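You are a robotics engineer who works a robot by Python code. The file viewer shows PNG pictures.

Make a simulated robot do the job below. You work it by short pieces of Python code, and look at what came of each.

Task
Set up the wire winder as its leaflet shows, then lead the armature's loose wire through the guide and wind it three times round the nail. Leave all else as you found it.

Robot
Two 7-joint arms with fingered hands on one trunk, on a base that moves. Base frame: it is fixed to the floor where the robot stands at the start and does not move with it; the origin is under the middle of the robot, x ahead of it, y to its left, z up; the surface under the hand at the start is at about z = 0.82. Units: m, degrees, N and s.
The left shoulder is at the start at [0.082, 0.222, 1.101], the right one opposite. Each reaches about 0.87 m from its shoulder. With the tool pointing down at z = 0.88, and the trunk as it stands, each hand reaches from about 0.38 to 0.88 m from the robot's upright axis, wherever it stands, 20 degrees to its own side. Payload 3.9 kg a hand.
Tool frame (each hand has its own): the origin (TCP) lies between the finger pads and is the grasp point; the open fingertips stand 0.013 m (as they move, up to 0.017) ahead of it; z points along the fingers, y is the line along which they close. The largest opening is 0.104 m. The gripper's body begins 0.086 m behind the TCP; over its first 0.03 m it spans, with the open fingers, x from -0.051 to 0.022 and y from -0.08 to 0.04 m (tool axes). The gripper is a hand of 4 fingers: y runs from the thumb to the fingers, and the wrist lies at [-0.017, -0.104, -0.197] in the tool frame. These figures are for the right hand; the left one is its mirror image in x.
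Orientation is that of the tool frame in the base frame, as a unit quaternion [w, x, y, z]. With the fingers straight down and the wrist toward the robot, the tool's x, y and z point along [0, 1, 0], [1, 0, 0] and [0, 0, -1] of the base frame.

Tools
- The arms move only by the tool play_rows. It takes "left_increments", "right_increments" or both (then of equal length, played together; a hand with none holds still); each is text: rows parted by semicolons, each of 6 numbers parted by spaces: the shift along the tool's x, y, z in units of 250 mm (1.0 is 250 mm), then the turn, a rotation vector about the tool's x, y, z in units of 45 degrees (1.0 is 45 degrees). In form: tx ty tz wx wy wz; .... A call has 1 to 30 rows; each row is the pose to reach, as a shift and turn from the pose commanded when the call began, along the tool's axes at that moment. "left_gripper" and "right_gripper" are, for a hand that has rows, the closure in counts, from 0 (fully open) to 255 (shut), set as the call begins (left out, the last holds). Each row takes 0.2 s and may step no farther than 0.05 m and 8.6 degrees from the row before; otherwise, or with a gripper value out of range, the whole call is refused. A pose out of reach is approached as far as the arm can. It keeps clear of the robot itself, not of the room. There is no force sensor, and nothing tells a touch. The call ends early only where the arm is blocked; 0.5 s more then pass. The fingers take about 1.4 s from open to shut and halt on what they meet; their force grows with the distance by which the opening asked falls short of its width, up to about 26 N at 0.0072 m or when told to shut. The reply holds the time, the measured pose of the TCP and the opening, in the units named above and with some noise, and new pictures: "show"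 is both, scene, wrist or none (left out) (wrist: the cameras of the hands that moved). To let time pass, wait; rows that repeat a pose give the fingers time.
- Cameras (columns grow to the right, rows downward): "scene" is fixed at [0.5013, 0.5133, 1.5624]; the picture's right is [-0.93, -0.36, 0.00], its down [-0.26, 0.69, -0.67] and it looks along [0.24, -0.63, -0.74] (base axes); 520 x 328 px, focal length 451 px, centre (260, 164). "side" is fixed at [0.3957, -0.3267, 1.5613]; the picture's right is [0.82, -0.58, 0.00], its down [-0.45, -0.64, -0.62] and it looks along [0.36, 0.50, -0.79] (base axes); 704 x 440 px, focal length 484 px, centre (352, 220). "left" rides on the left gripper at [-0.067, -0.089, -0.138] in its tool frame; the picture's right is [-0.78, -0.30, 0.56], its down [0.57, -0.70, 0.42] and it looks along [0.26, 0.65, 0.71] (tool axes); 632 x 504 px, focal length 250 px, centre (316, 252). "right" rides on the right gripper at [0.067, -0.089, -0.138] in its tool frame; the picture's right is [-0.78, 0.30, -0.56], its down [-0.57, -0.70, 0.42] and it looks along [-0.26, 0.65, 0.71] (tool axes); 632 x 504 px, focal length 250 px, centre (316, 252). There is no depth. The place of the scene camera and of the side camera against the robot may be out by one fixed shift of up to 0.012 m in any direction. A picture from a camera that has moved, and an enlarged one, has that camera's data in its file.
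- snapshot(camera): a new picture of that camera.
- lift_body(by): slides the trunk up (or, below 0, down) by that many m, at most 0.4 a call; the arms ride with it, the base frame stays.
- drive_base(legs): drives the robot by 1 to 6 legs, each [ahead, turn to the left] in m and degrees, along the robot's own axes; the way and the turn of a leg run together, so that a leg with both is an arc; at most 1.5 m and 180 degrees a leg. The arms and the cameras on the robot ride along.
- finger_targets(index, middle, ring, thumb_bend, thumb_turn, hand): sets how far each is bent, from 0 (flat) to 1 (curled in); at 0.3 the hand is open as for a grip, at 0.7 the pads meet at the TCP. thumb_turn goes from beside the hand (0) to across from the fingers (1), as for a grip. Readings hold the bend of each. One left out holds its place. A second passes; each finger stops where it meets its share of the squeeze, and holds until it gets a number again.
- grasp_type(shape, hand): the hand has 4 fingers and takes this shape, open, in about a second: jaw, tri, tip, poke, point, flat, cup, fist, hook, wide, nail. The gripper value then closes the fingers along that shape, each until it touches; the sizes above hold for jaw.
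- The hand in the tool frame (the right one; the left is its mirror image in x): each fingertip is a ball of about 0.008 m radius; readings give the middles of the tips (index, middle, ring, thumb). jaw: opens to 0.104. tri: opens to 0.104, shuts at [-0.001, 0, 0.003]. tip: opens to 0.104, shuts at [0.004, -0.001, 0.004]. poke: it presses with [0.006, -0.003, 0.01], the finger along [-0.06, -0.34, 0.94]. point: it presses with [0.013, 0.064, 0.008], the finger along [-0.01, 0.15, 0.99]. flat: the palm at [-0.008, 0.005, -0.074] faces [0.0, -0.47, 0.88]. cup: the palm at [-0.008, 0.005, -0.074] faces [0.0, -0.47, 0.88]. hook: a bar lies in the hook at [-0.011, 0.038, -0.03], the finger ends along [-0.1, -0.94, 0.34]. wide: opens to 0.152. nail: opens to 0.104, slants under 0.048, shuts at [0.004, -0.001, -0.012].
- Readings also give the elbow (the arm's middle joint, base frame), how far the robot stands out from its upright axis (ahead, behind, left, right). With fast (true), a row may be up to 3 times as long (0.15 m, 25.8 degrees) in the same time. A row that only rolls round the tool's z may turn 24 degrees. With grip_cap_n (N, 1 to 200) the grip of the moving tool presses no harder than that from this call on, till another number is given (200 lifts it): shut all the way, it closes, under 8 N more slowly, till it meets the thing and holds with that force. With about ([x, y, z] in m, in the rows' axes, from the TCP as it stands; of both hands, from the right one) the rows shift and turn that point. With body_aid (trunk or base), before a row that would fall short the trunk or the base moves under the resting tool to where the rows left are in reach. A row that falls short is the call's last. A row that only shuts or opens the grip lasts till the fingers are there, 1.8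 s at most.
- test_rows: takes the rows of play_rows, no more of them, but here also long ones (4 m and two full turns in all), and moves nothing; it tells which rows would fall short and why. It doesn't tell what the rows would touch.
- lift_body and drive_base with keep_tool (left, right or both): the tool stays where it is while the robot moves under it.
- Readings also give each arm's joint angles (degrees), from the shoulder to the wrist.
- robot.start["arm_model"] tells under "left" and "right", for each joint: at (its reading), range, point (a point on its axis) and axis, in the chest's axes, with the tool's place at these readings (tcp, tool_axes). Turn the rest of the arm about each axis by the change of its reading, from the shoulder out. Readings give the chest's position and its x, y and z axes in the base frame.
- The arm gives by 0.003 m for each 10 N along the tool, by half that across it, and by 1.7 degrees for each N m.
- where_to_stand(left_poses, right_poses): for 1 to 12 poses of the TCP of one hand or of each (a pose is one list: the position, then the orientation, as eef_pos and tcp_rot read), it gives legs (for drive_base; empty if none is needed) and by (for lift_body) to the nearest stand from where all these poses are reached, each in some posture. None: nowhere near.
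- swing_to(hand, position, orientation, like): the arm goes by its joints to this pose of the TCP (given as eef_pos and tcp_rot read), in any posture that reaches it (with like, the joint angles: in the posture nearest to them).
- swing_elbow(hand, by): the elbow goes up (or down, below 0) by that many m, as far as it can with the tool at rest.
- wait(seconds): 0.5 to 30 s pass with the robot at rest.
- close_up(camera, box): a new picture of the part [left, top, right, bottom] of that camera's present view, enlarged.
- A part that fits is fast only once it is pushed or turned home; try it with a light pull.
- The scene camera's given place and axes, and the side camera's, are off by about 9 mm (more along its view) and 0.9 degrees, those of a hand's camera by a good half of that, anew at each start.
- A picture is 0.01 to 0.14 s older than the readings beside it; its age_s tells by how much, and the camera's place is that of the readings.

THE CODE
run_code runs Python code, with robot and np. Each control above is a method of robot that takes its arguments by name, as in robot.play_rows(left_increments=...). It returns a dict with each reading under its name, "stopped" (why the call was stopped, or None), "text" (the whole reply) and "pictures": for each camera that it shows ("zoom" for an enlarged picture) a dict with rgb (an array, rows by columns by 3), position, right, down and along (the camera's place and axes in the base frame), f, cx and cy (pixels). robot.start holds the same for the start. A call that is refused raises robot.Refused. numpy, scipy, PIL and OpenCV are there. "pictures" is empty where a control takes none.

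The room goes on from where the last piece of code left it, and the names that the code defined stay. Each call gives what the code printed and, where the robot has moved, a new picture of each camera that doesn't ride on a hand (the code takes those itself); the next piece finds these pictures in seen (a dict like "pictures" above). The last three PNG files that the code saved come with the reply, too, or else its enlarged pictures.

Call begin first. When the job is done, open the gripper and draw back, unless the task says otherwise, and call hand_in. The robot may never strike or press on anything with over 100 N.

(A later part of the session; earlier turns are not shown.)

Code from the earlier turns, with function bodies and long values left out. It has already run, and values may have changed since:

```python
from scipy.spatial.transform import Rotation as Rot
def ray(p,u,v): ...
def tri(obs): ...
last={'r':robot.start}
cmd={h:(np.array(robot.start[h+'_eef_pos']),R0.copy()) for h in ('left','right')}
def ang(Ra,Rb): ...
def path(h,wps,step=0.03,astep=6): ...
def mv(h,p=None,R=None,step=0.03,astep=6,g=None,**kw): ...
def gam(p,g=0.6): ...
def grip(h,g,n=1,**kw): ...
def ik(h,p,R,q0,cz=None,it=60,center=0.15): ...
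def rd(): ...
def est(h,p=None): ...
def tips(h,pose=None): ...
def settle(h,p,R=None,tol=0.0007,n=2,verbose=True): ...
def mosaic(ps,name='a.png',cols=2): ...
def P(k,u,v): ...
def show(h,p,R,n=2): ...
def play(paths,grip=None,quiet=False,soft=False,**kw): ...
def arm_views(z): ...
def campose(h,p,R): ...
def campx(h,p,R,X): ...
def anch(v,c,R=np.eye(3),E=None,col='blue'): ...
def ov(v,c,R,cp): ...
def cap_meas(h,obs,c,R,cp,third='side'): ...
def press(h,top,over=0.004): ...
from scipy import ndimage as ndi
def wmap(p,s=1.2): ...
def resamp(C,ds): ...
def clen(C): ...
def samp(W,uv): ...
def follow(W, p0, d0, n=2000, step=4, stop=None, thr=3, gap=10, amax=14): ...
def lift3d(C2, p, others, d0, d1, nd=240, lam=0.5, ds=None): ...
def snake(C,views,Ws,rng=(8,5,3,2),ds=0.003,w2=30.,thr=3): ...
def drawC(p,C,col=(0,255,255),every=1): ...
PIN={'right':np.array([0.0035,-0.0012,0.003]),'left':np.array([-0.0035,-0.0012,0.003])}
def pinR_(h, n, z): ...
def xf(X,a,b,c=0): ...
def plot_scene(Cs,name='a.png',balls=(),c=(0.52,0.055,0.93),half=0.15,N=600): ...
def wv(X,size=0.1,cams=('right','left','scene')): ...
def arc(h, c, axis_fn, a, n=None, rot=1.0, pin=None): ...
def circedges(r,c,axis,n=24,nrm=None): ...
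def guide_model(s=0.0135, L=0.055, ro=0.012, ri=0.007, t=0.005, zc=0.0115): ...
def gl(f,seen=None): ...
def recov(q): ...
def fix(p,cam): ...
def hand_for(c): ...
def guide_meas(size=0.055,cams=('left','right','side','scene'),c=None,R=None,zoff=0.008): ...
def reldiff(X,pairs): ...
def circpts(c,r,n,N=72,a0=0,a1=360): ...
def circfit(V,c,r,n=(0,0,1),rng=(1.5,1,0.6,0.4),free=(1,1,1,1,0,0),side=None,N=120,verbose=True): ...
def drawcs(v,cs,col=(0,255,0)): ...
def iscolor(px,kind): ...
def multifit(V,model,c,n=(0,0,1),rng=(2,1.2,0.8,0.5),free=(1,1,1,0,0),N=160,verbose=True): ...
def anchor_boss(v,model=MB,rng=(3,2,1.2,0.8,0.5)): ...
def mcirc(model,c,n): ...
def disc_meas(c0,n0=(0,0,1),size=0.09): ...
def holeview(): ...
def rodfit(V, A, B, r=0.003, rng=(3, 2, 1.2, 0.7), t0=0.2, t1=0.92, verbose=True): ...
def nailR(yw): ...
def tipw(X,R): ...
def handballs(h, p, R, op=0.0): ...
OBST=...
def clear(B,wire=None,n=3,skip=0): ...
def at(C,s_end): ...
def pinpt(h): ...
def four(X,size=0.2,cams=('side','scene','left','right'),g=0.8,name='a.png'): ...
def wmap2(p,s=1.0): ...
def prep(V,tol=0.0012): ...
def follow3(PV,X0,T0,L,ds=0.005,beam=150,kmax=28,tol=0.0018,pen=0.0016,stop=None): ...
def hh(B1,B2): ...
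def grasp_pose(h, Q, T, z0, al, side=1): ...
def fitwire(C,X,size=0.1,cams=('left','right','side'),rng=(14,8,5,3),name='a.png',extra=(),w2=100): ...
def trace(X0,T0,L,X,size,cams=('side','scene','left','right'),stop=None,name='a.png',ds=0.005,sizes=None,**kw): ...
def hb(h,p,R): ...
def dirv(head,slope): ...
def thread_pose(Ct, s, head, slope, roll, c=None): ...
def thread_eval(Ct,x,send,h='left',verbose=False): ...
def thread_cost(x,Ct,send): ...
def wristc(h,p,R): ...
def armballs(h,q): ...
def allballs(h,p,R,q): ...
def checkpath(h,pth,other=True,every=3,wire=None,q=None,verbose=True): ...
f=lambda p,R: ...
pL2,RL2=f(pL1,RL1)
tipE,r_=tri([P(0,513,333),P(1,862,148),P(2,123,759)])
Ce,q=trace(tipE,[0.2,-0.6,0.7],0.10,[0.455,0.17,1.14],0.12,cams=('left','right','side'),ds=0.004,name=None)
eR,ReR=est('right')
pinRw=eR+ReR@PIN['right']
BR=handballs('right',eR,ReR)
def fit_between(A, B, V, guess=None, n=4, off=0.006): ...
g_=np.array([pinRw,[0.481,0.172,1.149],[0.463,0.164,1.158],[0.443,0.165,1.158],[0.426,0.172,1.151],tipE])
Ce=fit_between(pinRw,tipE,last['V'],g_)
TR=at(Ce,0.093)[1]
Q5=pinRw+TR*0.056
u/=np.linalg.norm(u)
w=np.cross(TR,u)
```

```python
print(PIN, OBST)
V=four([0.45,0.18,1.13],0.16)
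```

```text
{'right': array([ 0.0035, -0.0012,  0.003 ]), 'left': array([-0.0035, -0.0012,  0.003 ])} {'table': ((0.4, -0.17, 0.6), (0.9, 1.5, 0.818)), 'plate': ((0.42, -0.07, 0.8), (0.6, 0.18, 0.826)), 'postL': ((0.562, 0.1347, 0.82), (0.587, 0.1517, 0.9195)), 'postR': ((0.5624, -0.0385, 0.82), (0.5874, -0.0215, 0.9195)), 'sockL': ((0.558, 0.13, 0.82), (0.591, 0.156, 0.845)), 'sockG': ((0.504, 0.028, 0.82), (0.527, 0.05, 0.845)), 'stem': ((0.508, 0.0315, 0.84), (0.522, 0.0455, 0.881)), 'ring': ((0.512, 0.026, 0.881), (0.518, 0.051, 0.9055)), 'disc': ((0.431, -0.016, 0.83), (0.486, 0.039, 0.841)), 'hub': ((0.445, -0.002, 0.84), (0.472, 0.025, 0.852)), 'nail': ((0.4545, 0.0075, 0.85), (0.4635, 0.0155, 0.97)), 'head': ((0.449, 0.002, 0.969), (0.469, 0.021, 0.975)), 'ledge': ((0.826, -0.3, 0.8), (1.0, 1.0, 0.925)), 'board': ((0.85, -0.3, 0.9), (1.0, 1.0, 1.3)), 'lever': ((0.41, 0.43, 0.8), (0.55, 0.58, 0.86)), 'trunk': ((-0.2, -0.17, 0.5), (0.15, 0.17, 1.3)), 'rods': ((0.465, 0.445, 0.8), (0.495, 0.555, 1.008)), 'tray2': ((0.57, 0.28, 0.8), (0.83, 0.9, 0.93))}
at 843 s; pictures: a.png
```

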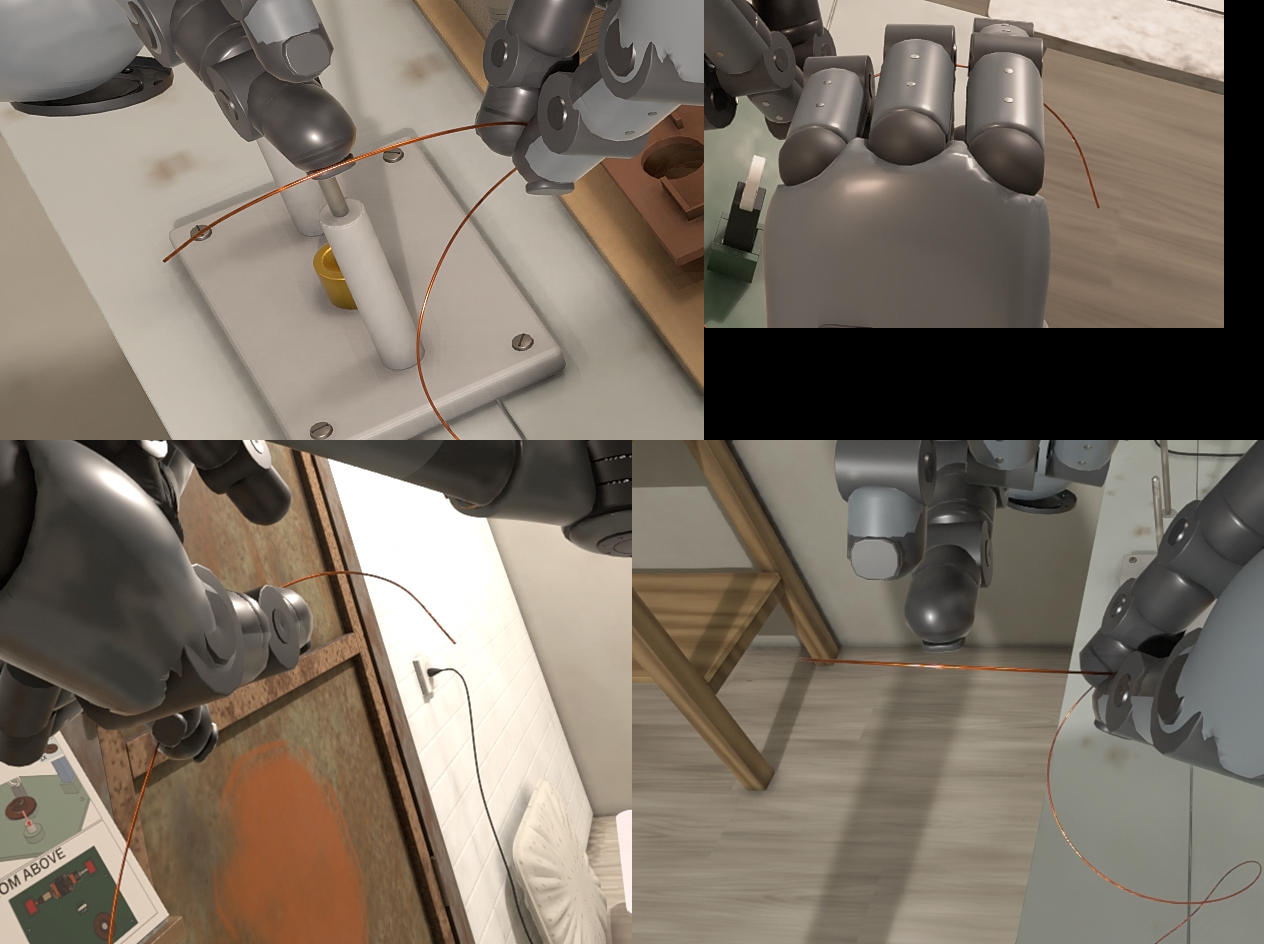

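```python
last['V']=V
tp=tri([P2 for P2 in []]) if False else None
print(np.round(Ce[::6],4), clen(Ce))
print(pinpt('right'), pinpt('left'))
```

```text
[[0.5007 0.1866 1.1273]
 [0.4908 0.1781 1.1397]
 [0.4777 0.1709 1.1495]
 [0.4615 0.1664 1.1558]
 [0.4437 0.1662 1.157 ]
 [0.4272 0.1709 1.1519]
 [0.4151 0.1795 1.142 ]
 [0.4072 0.1901 1.1298]] 0.12601216766335296
[0.493  0.1843 1.131 ] [0.452  0.1848 1.1645]
at 843 s; pictures: none, as the robot has not moved
```

```python
tipE,e=tri([P(0,164,262),P(1,1098,208),P(2,455,643),P(3,800,660)]); print(tipE,e)
# trim the curve
def trim(C,A,B):
    C=resamp(C,0.001); i=np.argmin(np.linalg.norm(C-A,axis=1)); j=np.argmin(np.linalg.norm(C-B,axis=1)); return C[i:j+1]
Ct0=trim(Ce,pinpt('right'),tipE); print(clen(Ct0),Ct0[0],Ct0[-1])
c0=Ct0.mean(0); nrm=np.linalg.svd(Ct0-c0)[2][2]; nrm*=-np.sign(nrm[1]); print('normal',nrm)
Q,T=at(Ct0,0.012); print(Q,T)
Bo=allballs('right',*cmd['right'],np.array(last['r']['right_joint angles']))
q0=np.array(last['r']['left_joint angles'])
for side in (1,-1):
  for al in (0,15):
    p,R=grasp_pose('left',Q,T,nrm,al,side); q,e,m=ik('left',p,R,q0,it=40)
    print(side,al,np.round(p,3),np.round(R[:,2],2),np.round(q).astype(int),round(e,4),round(m),'hh',round(hh(np.vstack([armballs('left',q),hb('left',p,R)]),Bo)*1e3),clear(armballs('left',q),None,2), 'rot',round(ang(R,cmd['left'][1])))
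```

```text
[0.4101 0.1853 1.135 ] [0.0004, 0.0006, 0.0005, 0.0004]
0.1100103948821642 [0.4967 0.1827 1.133 ] [0.4103 0.1853 1.1353]
normal [-0.0331 -0.7797 -0.6252]
[0.4163 0.1784 1.1432] [-0.5712  0.536  -0.6217]
1 0 [0.419 0.179 1.147] [-0.04 -0.77 -0.63] [ 33  86 -26 103  -4  81  80] 0.0 34 hh 48 [('rods', 100.9), ('trunk', 101.1)] rot 42
1 15 [0.42  0.178 1.147] [-0.19 -0.61 -0.77] [ 51  82 -39  95 -12  91  93] 0.0 24 hh 42 [('trunk', 94.2), ('rods', 133.4)] rot 49
-1 0 [0.414 0.182 1.143] [-0.04 -0.77 -0.63] [-66 -23 147 144   8  78 172] 0.603 0 hh 45 [('trunk', -70.0), ('table', 409.1)] rot 143
-1 15 [0.414 0.183 1.144] [-0.19 -0.61 -0.77] [-66 140 101  77 -70 113 172] 0.5499 0 hh 42 [('trunk', 64.2), ('rods', 285.6)] rot 145
at 843 s; pictures: none, as the robot has not moved
```

```python
A=pinpt('right'); _,TA=at(Ct0,0.105); ch=(tipE-A)/np.linalg.norm(tipE-A); print(TA,ch,np.degrees(np.arccos(TA@ch)))
pG,RG=grasp_pose('left',Q,T,nrm,5,1)
for f in (0,0.25,0.5,0.75):
    d=ch*(1-f)+TA*f; d/=np.linalg.norm(d)
    p,R=grasp_pose('left',A+d*0.102,d,nrm,5,1); q,e,m=ik('left',p,R,q0,it=40)
    print(f,np.round(d,2),np.round(p,3),np.round(q).astype(int),round(e,4),round(m),'hh',round(hh(np.vstack([armballs('left',q),hb('left',p,R)]),Bo)*1e3),clear(armballs('left',q),None,2))
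pre=pG-RG[:,2]*0.025
pth=path('left',[(pre,RG)]); checkpath('left',pth,wire=Ct0,every=1)
```

```text
[-0.5887 -0.4607  0.6642] [-0.9988  0.0122  0.0481] 52.10014473945703
0 [-1.    0.01  0.05] [0.395 0.188 1.137] [-23  89  26 119 -10  55 130] 0.0 25 hh 42 [('rods', 104.9), ('trunk', 106.8)]
0.25 [-0.97 -0.11  0.22] [0.398 0.176 1.153] [-31  91  36 121 -12  49 146] 0.0 23 hh 42 [('trunk', 106.3), ('rods', 135.4)]
0.5 [-0.88 -0.25  0.4 ] [0.406 0.162 1.171] [-42  95  50 122 -15  44 164] 0.0 8 hh 41 [('trunk', 104.7), ('rods', 168.8)]
0.75 [-0.75 -0.37  0.55] [0.419 0.151 1.186] [-66 100  78 120 -19  40 172] 0.0594 0 hh 39 [('trunk', 100.9), ('rods', 210.3)]
left margin 27 other arm 28 [('wire', 13.1), ('A_rods', 41.2), ('rods', 98.2), ('A_tray2', 147.8)] q [39, 83, -26, 96, -8, 88, 89]
at 843 s; pictures: none, as the robot has not moved
```

```python
play({'left':pth},grip={'left':205})
settle('left',pre)
V=four(Q,0.10); print(tips('left'))
```

```text
left pos [0.425  0.1937 1.1661] err mm [ 3.5 -3.2  2.1] aerr 0.45 w 0.0173 t 844.5 stop None
settled [0.4214 0.1965 1.1636] err [-0.2 -0.3 -0.3] cmd off [-3.6  3.7 -2.2]
[[0.4066 0.1847 1.1705]
 [0.4371 0.2287 1.1945]
 [0.4566 0.2294 1.202 ]
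 [0.4282 0.2062 1.1475]]
at 845 s; pictures: scene, side, a.png
```

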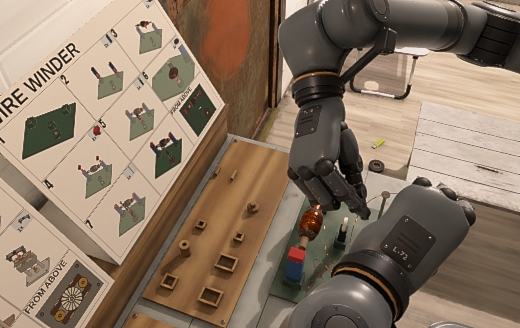

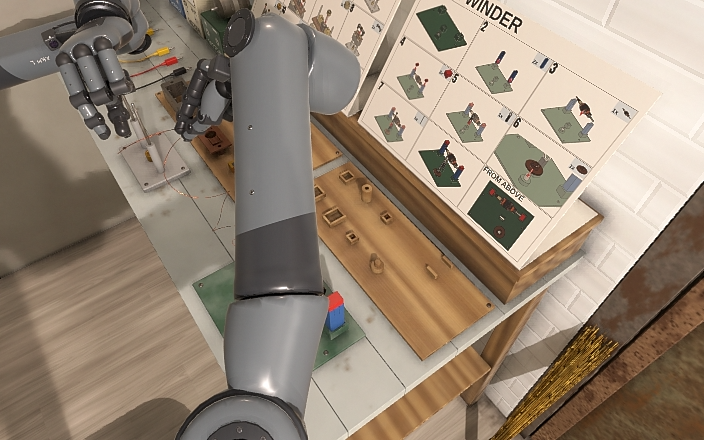

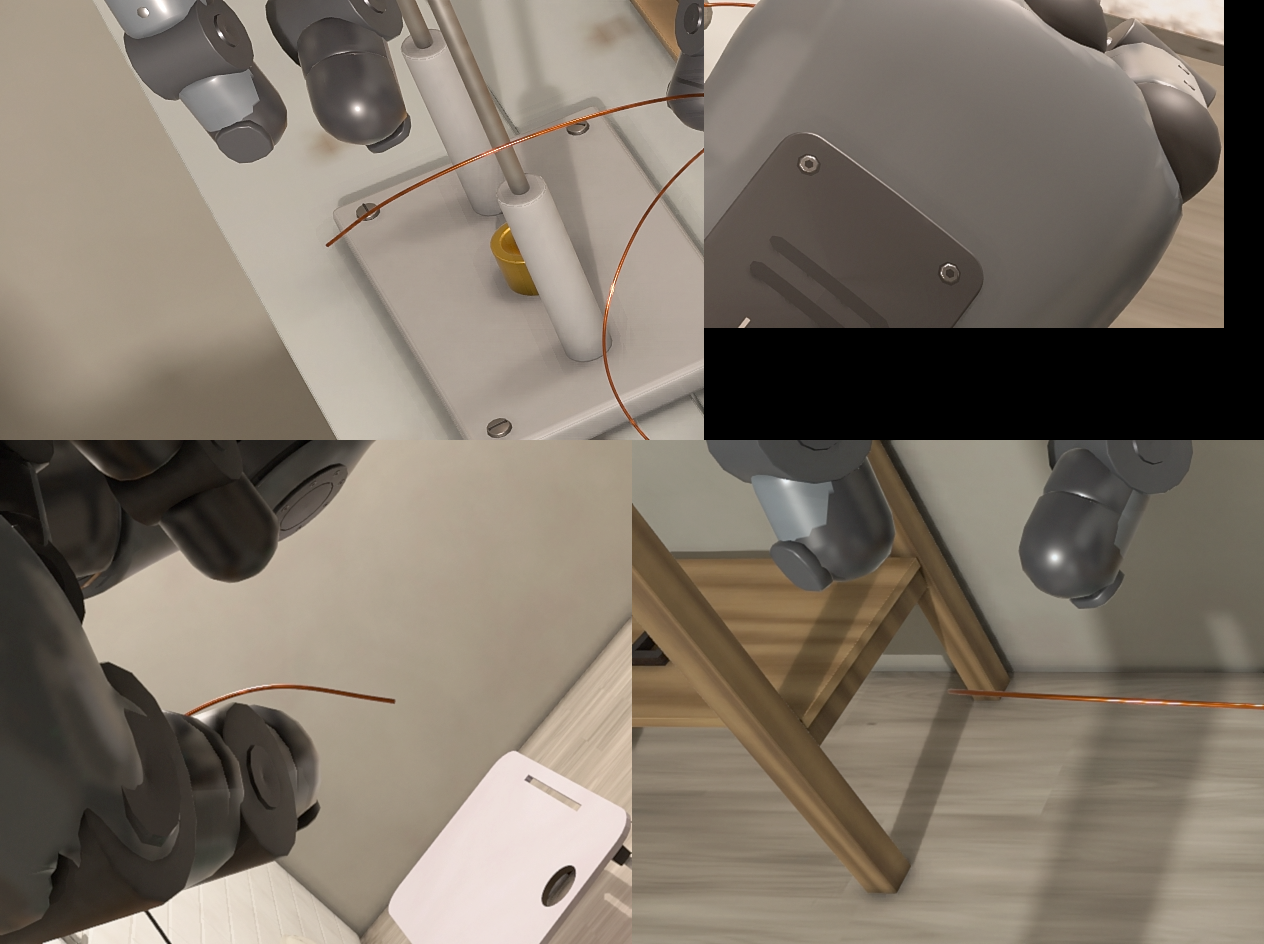

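```python
mv('left',cmd['left'][0]+RG[:,2]*0.025,None,step=0.01); settle('left',pG)
V=four(Q,0.07); print(pinpt('left'),Q)
```

```text
left pos [0.4184 0.178  1.146 ] err mm [ 2.7 -4.5  1.3] aerr 0.41 w 0.0173 t 846.0 stop None
settled [0.419  0.1791 1.1467] err [-0.3  0.3 -0.2] cmd off [-3.6  3.7 -2.2]
[0.416  0.1788 1.1431] [0.4163 0.1784 1.1432]
at 846 s; pictures: scene, side, a.png
```

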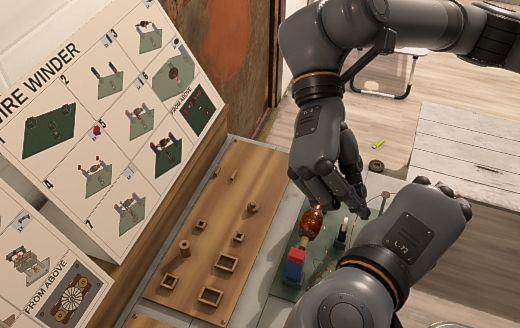

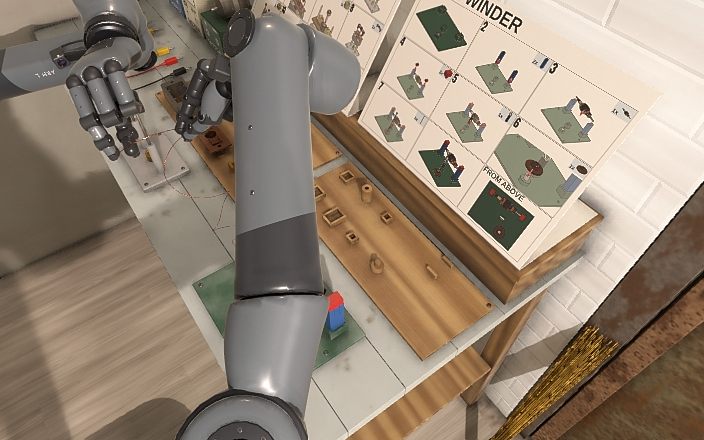

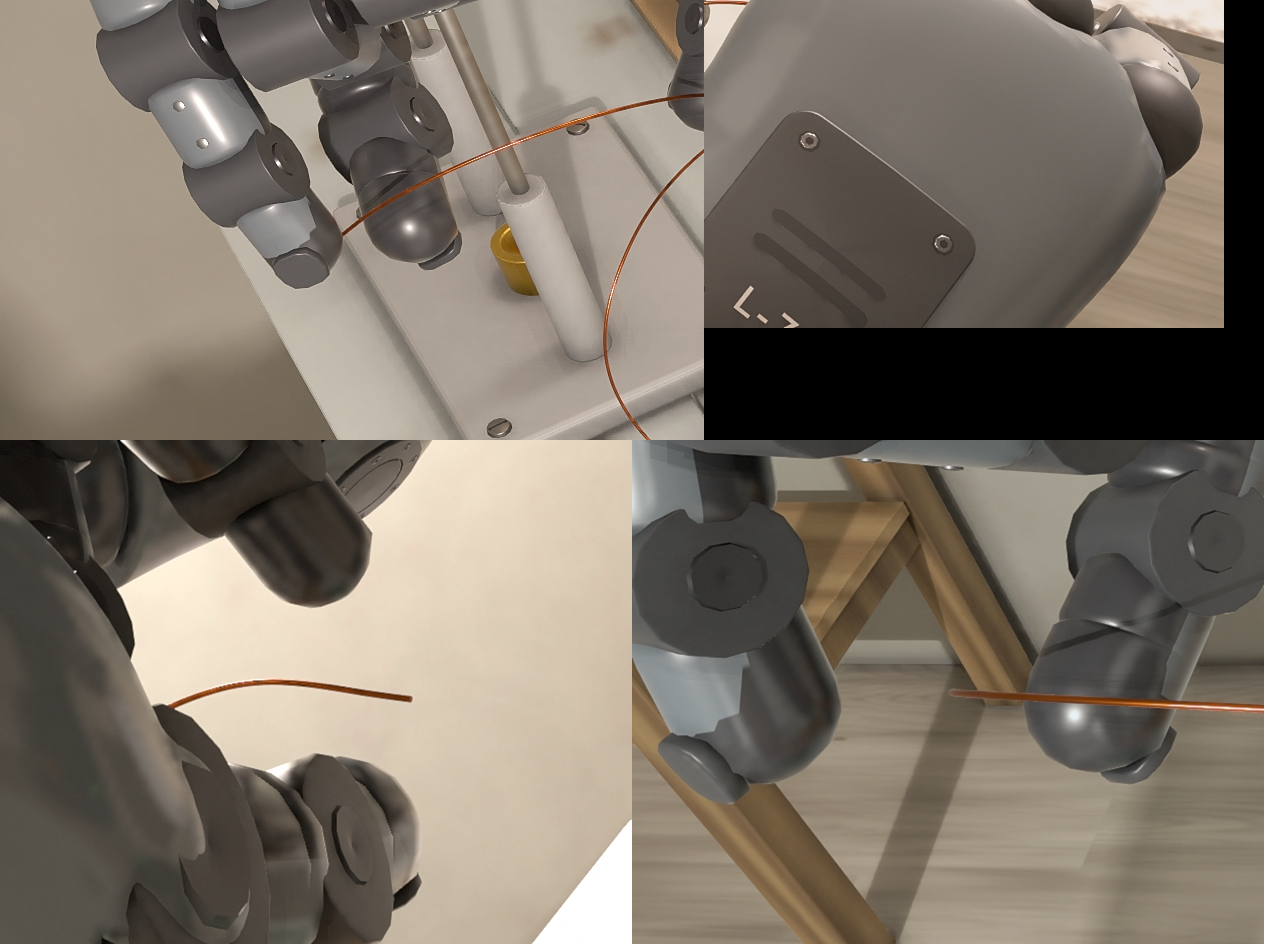

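```python
grip('left',232,grip_cap_n=3); grip('left',255,grip_cap_n=3)
V=four(Q,0.07); r=last['r']; print(r['left_fingertips'],r['left_grip_width'])
```

```text
[[-0.0067, 0.0027, 0.0044], [0.0104, -0.004, -0.0464], [0.0301, -0.0072, -0.0542], [0.0, -0.0051, 0.0037]] 0.0
at 848 s; pictures: scene, side, a.png
```

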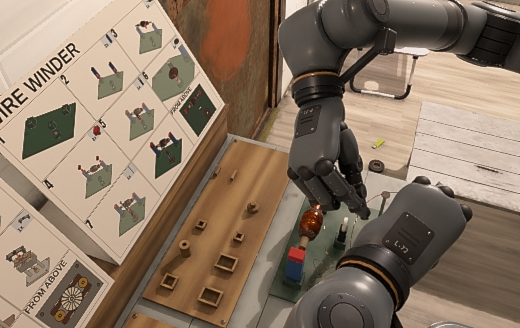

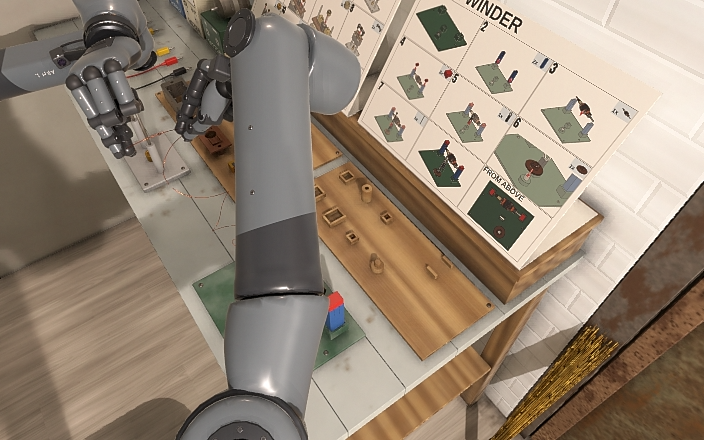

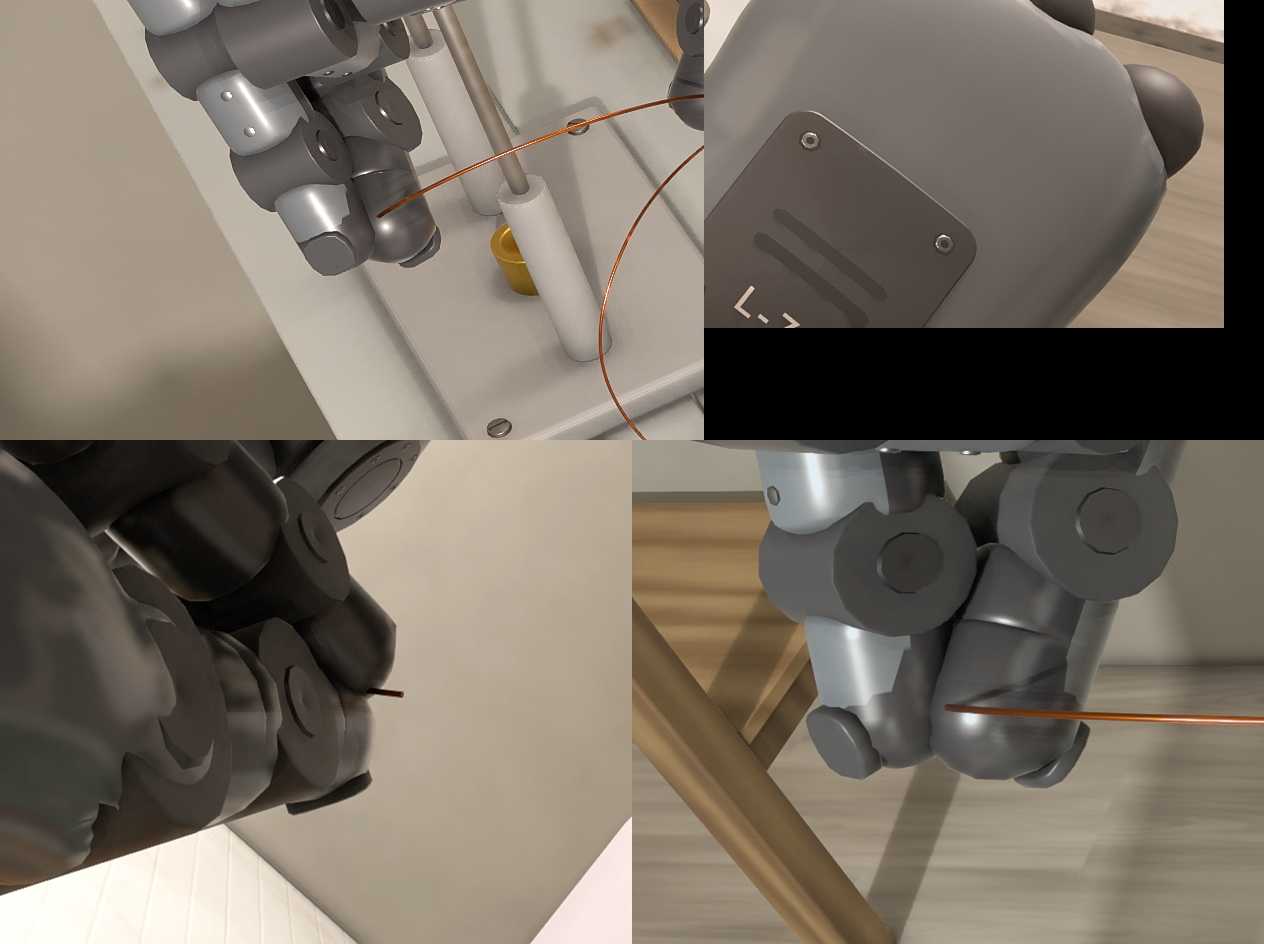

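```python
A=pinpt('right'); Q0=pinpt('left'); Lw=clen(trim(Ce,A,Q0)); print(Lw,np.linalg.norm(Q0-A))
d=ch*0.75+TA*0.25; d/=np.linalg.norm(d)
off=cmd['left'][0]-est('left')[0]
pE,RE=grasp_pose('left',A+d*(Lw+0.004),d,nrm,5,1)
rv=Rot.from_matrix(RE@RG.T).as_rotvec(); c0=(Q0-A); c0n=np.linalg.norm(c0); c0/=c0n
pth=[]
for u in np.linspace(0,1,15)[1:]:
    R=Rot.from_rotvec(rv*u).as_matrix()@RG; dd=c0*(1-u)+d*u; dd/=np.linalg.norm(dd)
    Lc=Lw-(Lw-c0n)*(1-u)**2
    pth.append((A+dd*Lc-R@PIN['left']+off,R))
checkpath('left',pth)
play({'left':pth})
print(np.linalg.norm(pinpt('left')-pinpt('right')))
V=four((pinpt('left')+pinpt('right'))/2,0.14)
```

```text
0.09800924167697202 0.0785120768173022
left margin 23 other arm 40 [('A_rods', 98.6), ('rods', 155.6), ('trunk', 185.9), ('A_tray2', 191.7)] q [-29, 90, 34, 121, -13, 50, 146]
left pos [0.4016 0.1772 1.1522] err mm [ 3.  -1.8  2.3] aerr 0.32 w 0.0 t 851.4 stop None
0.09820737269484206
at 852 s; pictures: scene, side, a.png
```

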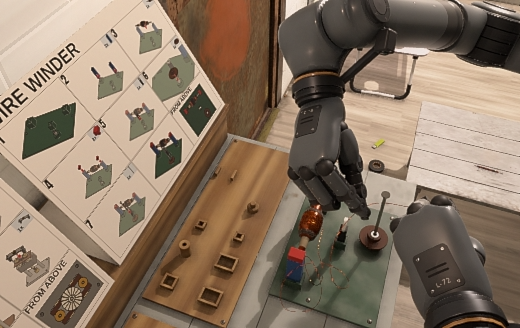

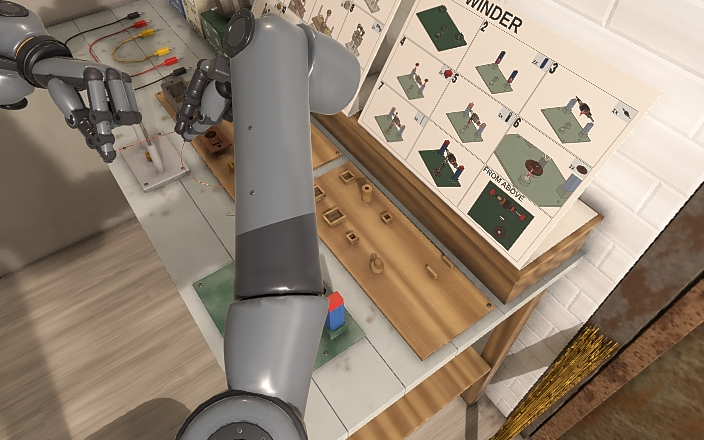

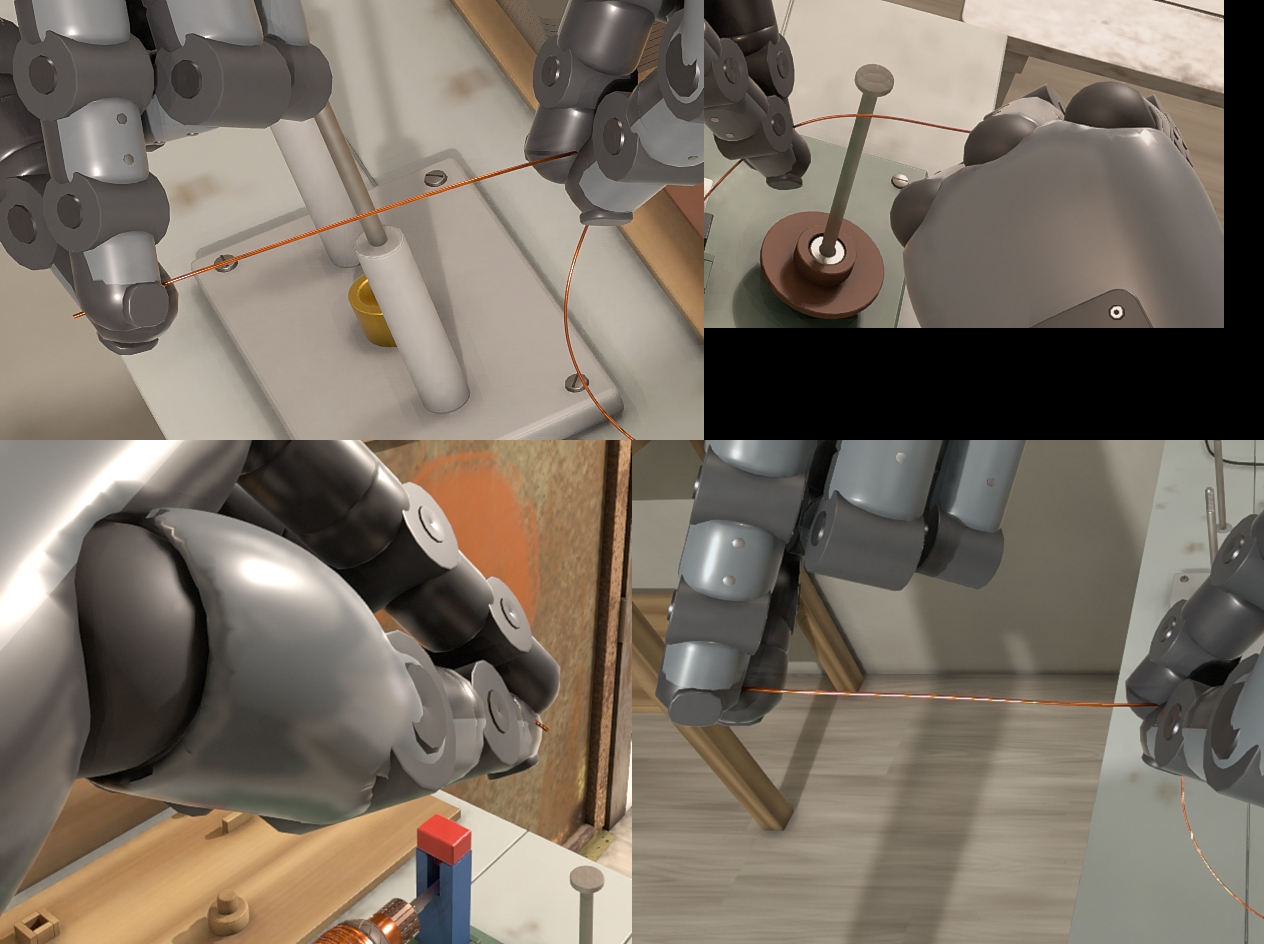

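```python
mv('left',cmd['left'][0]+d*0.005,None,step=0.002)
print(np.linalg.norm(pinpt('left')-pinpt('right')), last['r']['left_fingertips'], last['r']['right_fingertips'])
V=four((pinpt('left')+pinpt('right'))/2,0.14)
```

```text
left pos [0.3967 0.1746 1.1536] err mm [ 3.  -3.8  2.7] aerr 0.21 w 0.0 t 852.6 stop None
0.10304576813252142 [[-0.0067, 0.0027, 0.0044], [0.0106, -0.0036, -0.0522], [0.0299, -0.0054, -0.0588], [0.002, -0.0043, 0.0027]] [[0.0072, 0.0021, 0.0043], [-0.0109, -0.0032, -0.0559], [-0.0305, -0.0052, -0.063], [-0.0017, -0.005, 0.0025]]
at 853 s; pictures: scene, side, a.png
```

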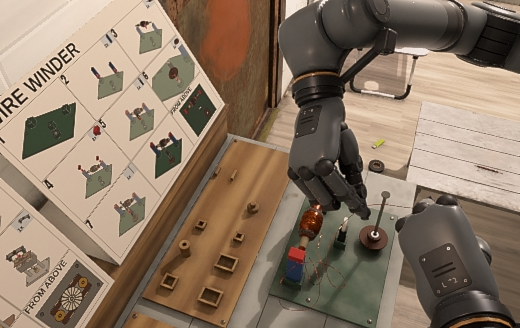

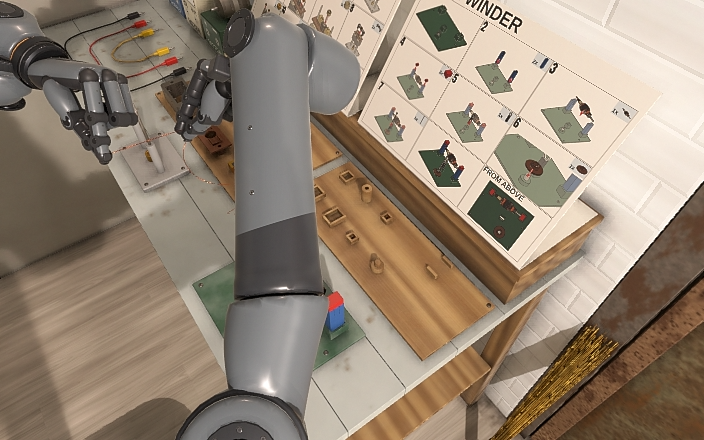

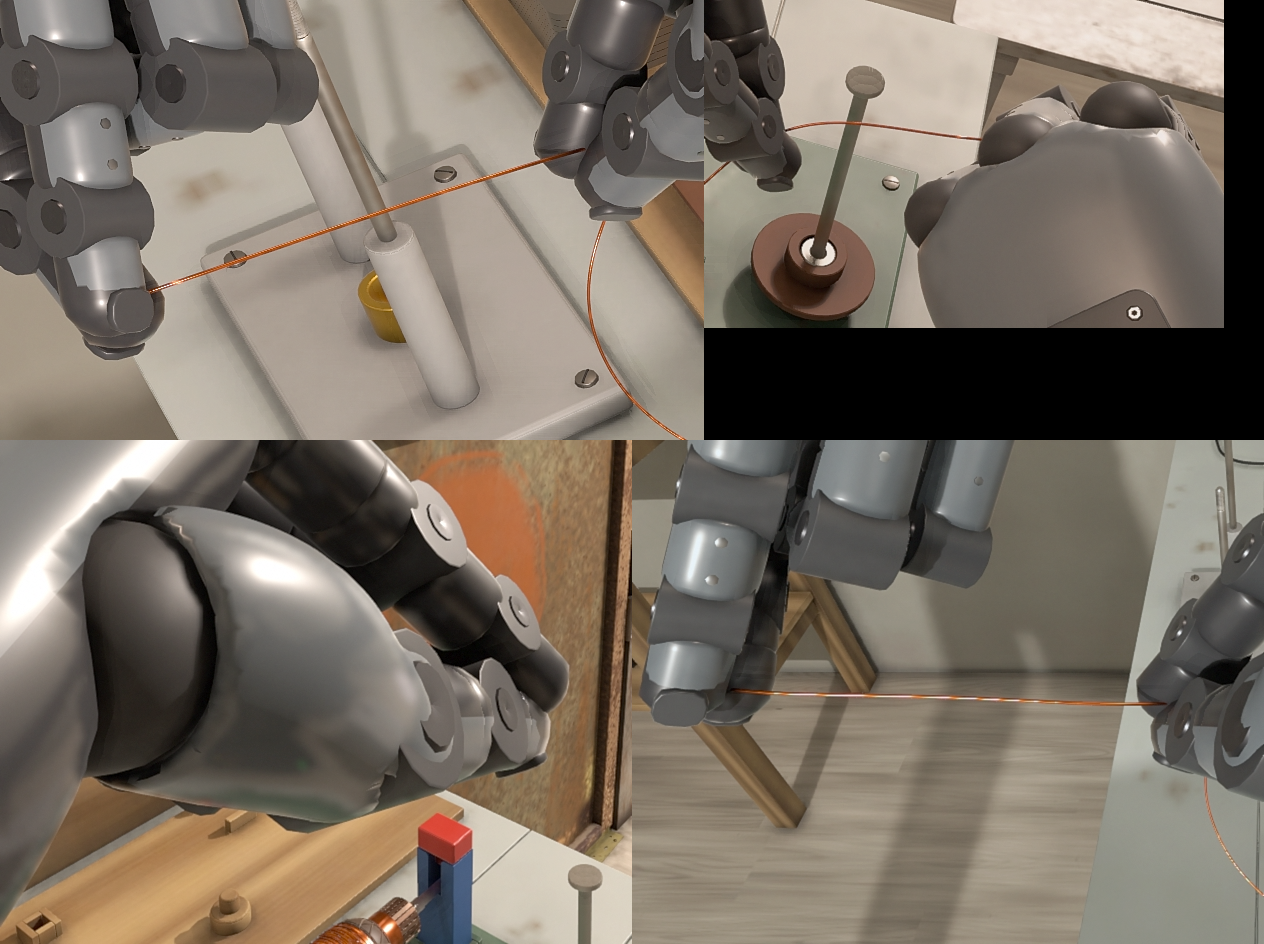

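```python
grip('left',200)
Rl=cmd['left'][1]
mv('left',cmd['left'][0]-Rl[:,2]*0.025+d*0.005,None,step=0.01)
V=four(pinpt('right')+d*0.055,0.15)
```

```text
left pos [0.3947 0.1931 1.1687] err mm [ 2.5 -4.5  1.6] aerr 0.31 w 0.0191 t 854.6 stop None
at 855 s; pictures: scene, side, a.png
```

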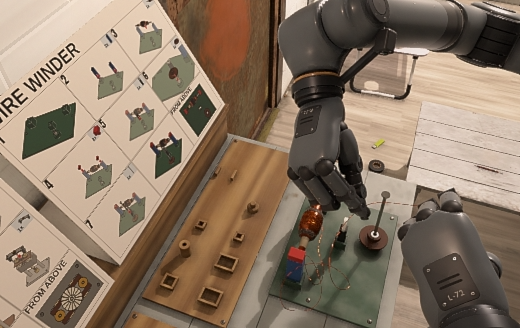

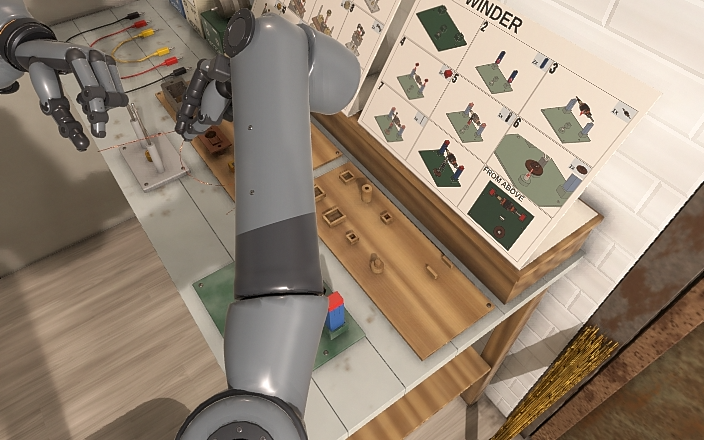

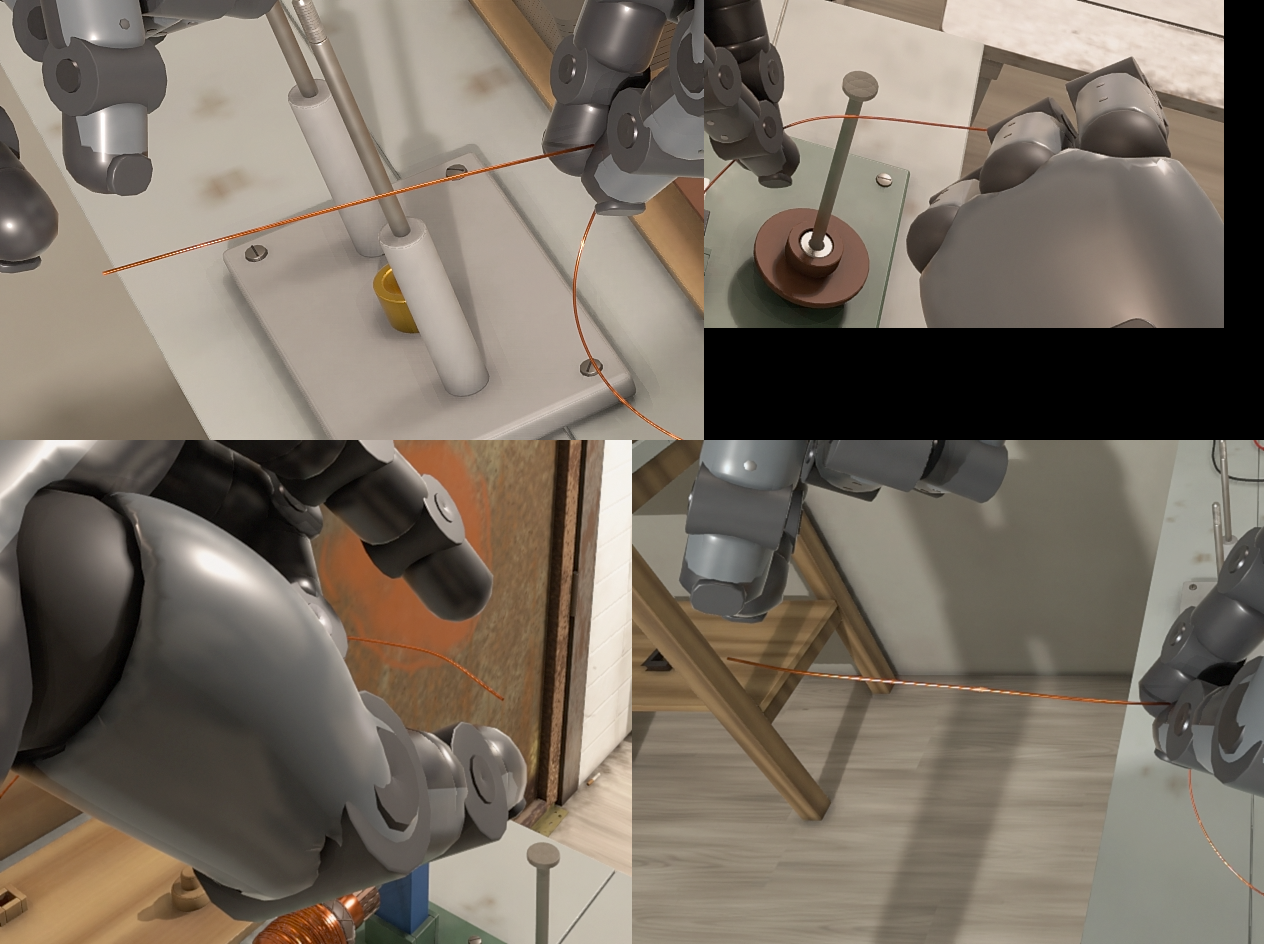

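```python
tipE,e=tri([P(0,103,274),P(2,503,698),P(3,728,659)]); print(tipE,e)
A=pinpt('right')
g0=np.array([A,A+TA*0.018,A+TA*0.018+(tipE-A-TA*0.018)*0.5,tipE])
last['V']=V
Cf=fit_between(A,tipE,V,guess=g0)
print(type(Cf))
C=Cf if not isinstance(Cf,tuple) else Cf[0]
print(np.round(C[::4],4),clen(C))
mosaic([drawC(v,C) for v in V],'a.png',2)
```

```text
[0.3917 0.1744 1.1567] [0.0005, 0.0012, 0.0015]
<class 'numpy.ndarray'>
[[0.4897 0.178  1.1385]
 [0.4788 0.175  1.1426]
 [0.4674 0.1734 1.1461]
 [0.4556 0.1727 1.1489]
 [0.4438 0.1724 1.1512]
 [0.4318 0.1722 1.153 ]
 [0.4198 0.1721 1.1547]
 [0.4079 0.172  1.1564]
 [0.3959 0.1722 1.1579]] 0.09667625439710571
at 855 s; pictures: a.png
```

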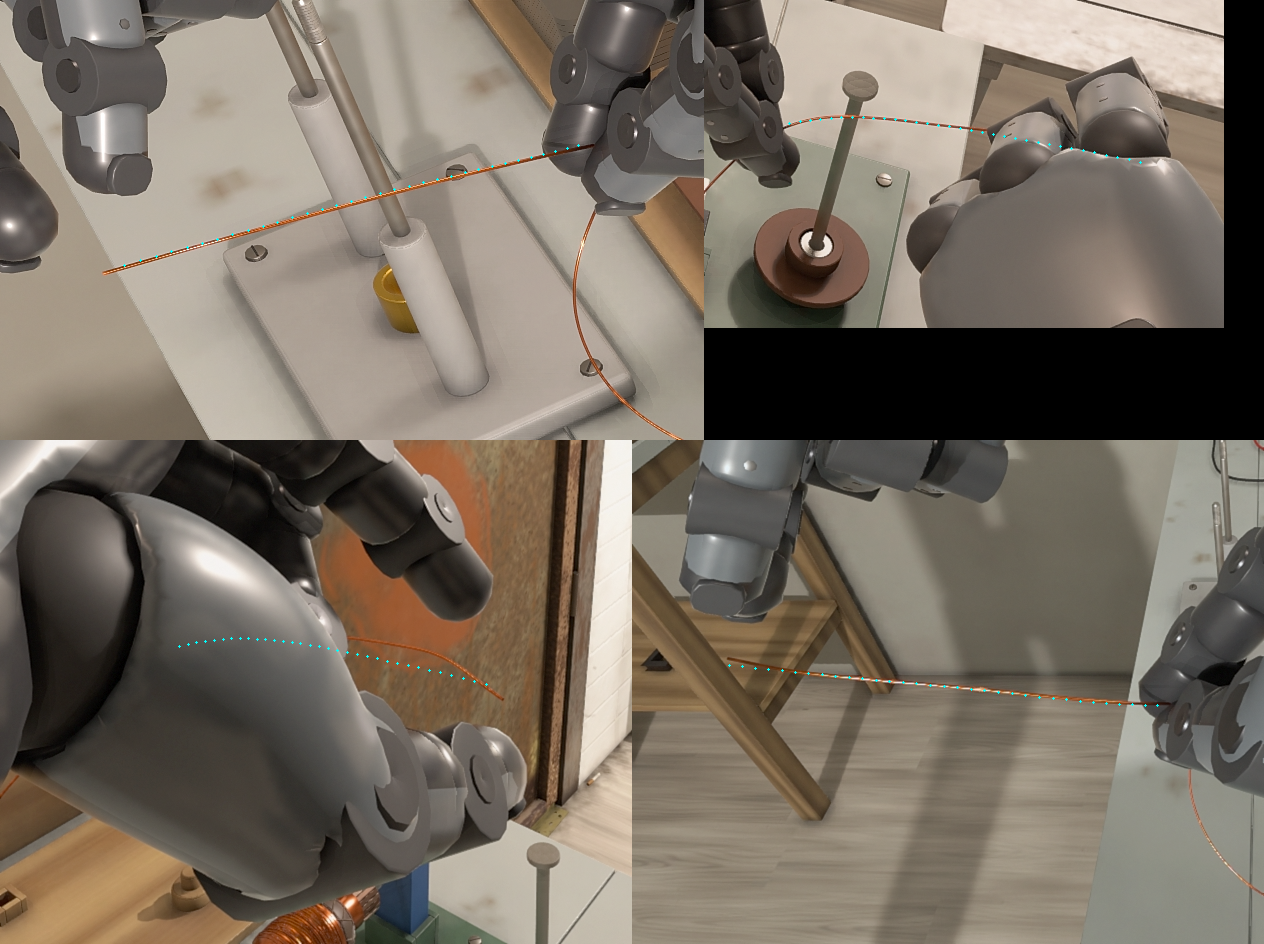

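```python
def xcurve(k1,uv,k2,poly):
    poly=np.array(poly,float); s=np.linspace(0,len(poly)-1,400); pts=np.c_[np.interp(s,range(len(poly)),poly[:,0]),np.interp(s,range(len(poly)),poly[:,1])]
    best=None
    for u,v in pts:
        o1,d1=ray(*P(k1,*uv)); o2,d2=ray(*P(k2,u,v)); n=np.cross(d1,d2); e=abs((o2-o1)@n)/np.linalg.norm(n)
        if best is None or e<best[0]: best=(e,u,v)
    X,_=tri([P(k1,*uv),P(k2,best[1],best[2])]); return X,best
sidep=[(103,274),(200,246),(300,218),(400,192),(500,167),(592,146)]
rightp=[(728,659),(800,672),(900,682),(1000,691),(1100,701),(1170,704)]
for uv in [(350,638),(400,645),(440,657),(470,677),(503,698)]:
    X,b=xcurve(2,uv,0,sidep); X2,b2=xcurve(2,uv,3,rightp); print(np.round(X,4),np.round(b,4),np.round(X2,4),np.round(b2,4))
for uv in [(790,127),(830,117),(880,117),(930,123),(985,130)]:
    X,b=xcurve(1,uv,0,sidep); X2,b2=xcurve(1,uv,3,rightp); print(np.round(X,4),np.round(b,4),np.round(X2,4),np.round(b2,4))
```

```text
[0.437  0.1688 1.1542] [  0.     335.589  208.7469] [0.4357 0.1702 1.1552] [  0.0001 899.2481 681.9248]
[0.4222 0.1682 1.1569] [  0.0001 261.6541 228.7368] [0.4212 0.1696 1.1578] [  0.     830.3258 675.0326]
[0.4104 0.1689 1.1581] [  0.     201.5038 245.5789] [0.4093 0.1704 1.1591] [  0.     778.5263 668.1228]
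[0.4008 0.1712 1.1575] [  0.     151.6216 259.9649] [0.3998 0.1727 1.1585] [  0.     745.1429 662.0952]
[0.3913 0.1732 1.157 ] [  0.0004 103.     274.    ] [0.3917 0.1746 1.1569] [  0.0027 728.     659.    ]
[0.4894 0.1782 1.1374] [  0.     578.1654 149.1579] [0.4894 0.1788 1.1381] [   0.0001 1156.8421  703.4361]
[0.4792 0.1744 1.1424] [  0.     534.3559 159.1579] [0.4793 0.1751 1.1432] [   0.0001 1108.5965  701.3684]
[0.4657 0.1726 1.1464] [  0.0001 472.1805 173.9549] [0.4658 0.1733 1.1473] [   0.0001 1044.6115  695.4612]
[0.4521 0.172  1.1493] [  0.0001 408.2707 189.9323] [0.4521 0.1726 1.15  ] [  0.     981.9549 689.3759]
[0.4372 0.1713 1.1522] [  0.     335.589  208.7469] [0.4373 0.1719 1.1528] [  0.     913.0326 683.1729]
at 855 s; pictures: none, as the robot has not moved
```

```python
Cs=np.array([A,(0.4894,0.1785,1.1378),(0.4792,0.1745,1.1428),(0.4657,0.1724,1.147),(0.4521,0.1713,1.1503),(0.437,0.1704,1.1536),(0.4217,0.1698,1.1565),(0.4099,0.1704,1.158),(0.4003,0.1726,1.1574),(0.3917,0.1744,1.1567)])
Cs=resamp(Cs,0.003); print(clen(Cs))
Bo=allballs('right',*cmd['right'],np.array(last['r']['right_joint angles']))
q0=np.array(last['r']['left_joint angles'])
for s in (0.058,0.066):
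  Q,T=at(Cs,s)
  for al in (20,30):
    for az in (-30,-15,0,15,30):
        z0=Rot.from_rotvec(T*np.radians(az)).apply(nrm)
        p,R=grasp_pose('left',Q,T,z0,al,1); q,e,m=ik('left',p,R,q0,it=40)
        Bh=handballs('left',p,R,0.011)
        print(s,al,az,np.round(R[:,2],2),np.round(q).astype(int),round(e,4),round(m),'hh',round(hh(np.vstack([armballs('left',q),Bh]),Bo)*1e3),clear(armballs('left',q),None,1))
```

```text
0.11167074014247687
0.058 20 -30 [-0.5  -0.37 -0.78] [-33 136  30  90   4  78 139] 0.0 11 hh -10 [('trunk', 67.9)]
0.058 20 -15 [-0.46 -0.58 -0.67] [ 59  93 -51  98 -16  72 154] 0.0 18 hh -13 [('trunk', 97.7)]
0.058 20 0 [-0.42 -0.76 -0.5 ] [ 38  95 -37 104  -2  64 142] 0.0 30 hh -17 [('rods', 93.5)]
0.058 20 15 [-0.36 -0.88 -0.3 ] [ 33  99 -42 113  21  60 122] 0.0 31 hh -18 [('rods', 38.2)]
0.058 20 30 [-0.31 -0.95 -0.07] [ 36 101 -52 120  40  62 104] 0.0 24 hh -17 [('rods', -5.1)]
0.058 30 -30 [-0.64 -0.35 -0.68] [-43 141  35  83   8  87 141] 0.0 6 hh -24 [('trunk', 61.6)]
0.058 30 -15 [-0.61 -0.55 -0.58] [ 66  88 -60  93 -13  79 156] 0.0 16 hh -17 [('trunk', 93.6)]
0.058 30 0 [-0.56 -0.71 -0.42] [ 48  88 -46  98  -3  73 147] 0.0 25 hh -17 [('rods', 83.4)]
0.058 30 15 [-0.51 -0.83 -0.24] [ 37  89 -42 105  12  68 133] 0.0 39 hh -18 [('rods', 30.4)]
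0.058 30 30 [-0.46 -0.89 -0.02] [ 34  90 -47 111  29  67 116] 0.0 33 hh -15 [('rods', -8.2)]
0.066 20 -30 [-0.51 -0.38 -0.77] [-35 137  31  88   5  78 140] 0.0 10 hh -18 [('trunk', 66.5)]
0.066 20 -15 [-0.47 -0.59 -0.66] [ 61  92 -53  97 -16  72 154] 0.0 18 hh -17 [('trunk', 97.0)]
0.066 20 0 [-0.41 -0.76 -0.5 ] [ 40  94 -39 103  -2  64 143] 0.0 29 hh -17 [('rods', 91.3)]
0.066 20 15 [-0.35 -0.89 -0.29] [ 33  98 -41 112  20  59 124] 0.0 32 hh -15 [('rods', 36.2)]
0.066 20 30 [-0.29 -0.95 -0.07] [ 35 100 -52 119  40  61 104] 0.0 25 hh -11 [('rods', -7.2)]
0.066 30 -30 [-0.65 -0.36 -0.67] [ 84  84 -73  86 -23  87 163] 0.0 9 hh -25 [('trunk', 85.1)]
0.066 30 -15 [-0.61 -0.56 -0.57] [ 68  87 -61  91 -13  79 156] 0.0 16 hh -19 [('trunk', 92.8)]
0.066 30 0 [-0.56 -0.72 -0.41] [ 49  88 -48  97  -2  72 147] 0.0 25 hh -15 [('rods', 80.9)]
0.066 30 15 [-0.5  -0.83 -0.23] [ 37  88 -43 103  12  67 134] 0.0 38 hh -16 [('rods', 27.8)]
0.066 30 30 [-0.45 -0.89 -0.02] [ 35  89 -47 110  29  66 117] 0.0 34 hh -16 [('rods', -10.5)]
at 855 s; pictures: none, as the robot has not moved
```

```python
Ctr=(Cs-est('right')[0])@est('right')[1]; print(np.round(Ctr[::6],4))
V=four([0.52,0.16,0.98],0.42)
```

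```text
[[ 0.0035 -0.0012  0.003 ]
 [ 0.0176 -0.0108  0.0001]
 [ 0.0335 -0.0173  0.0056]
 [ 0.0491 -0.0222  0.0133]
 [ 0.0646 -0.0268  0.0216]
 [ 0.0798 -0.0305  0.0308]
 [ 0.0928 -0.0313  0.0433]]
at 855 s; pictures: a.png
```

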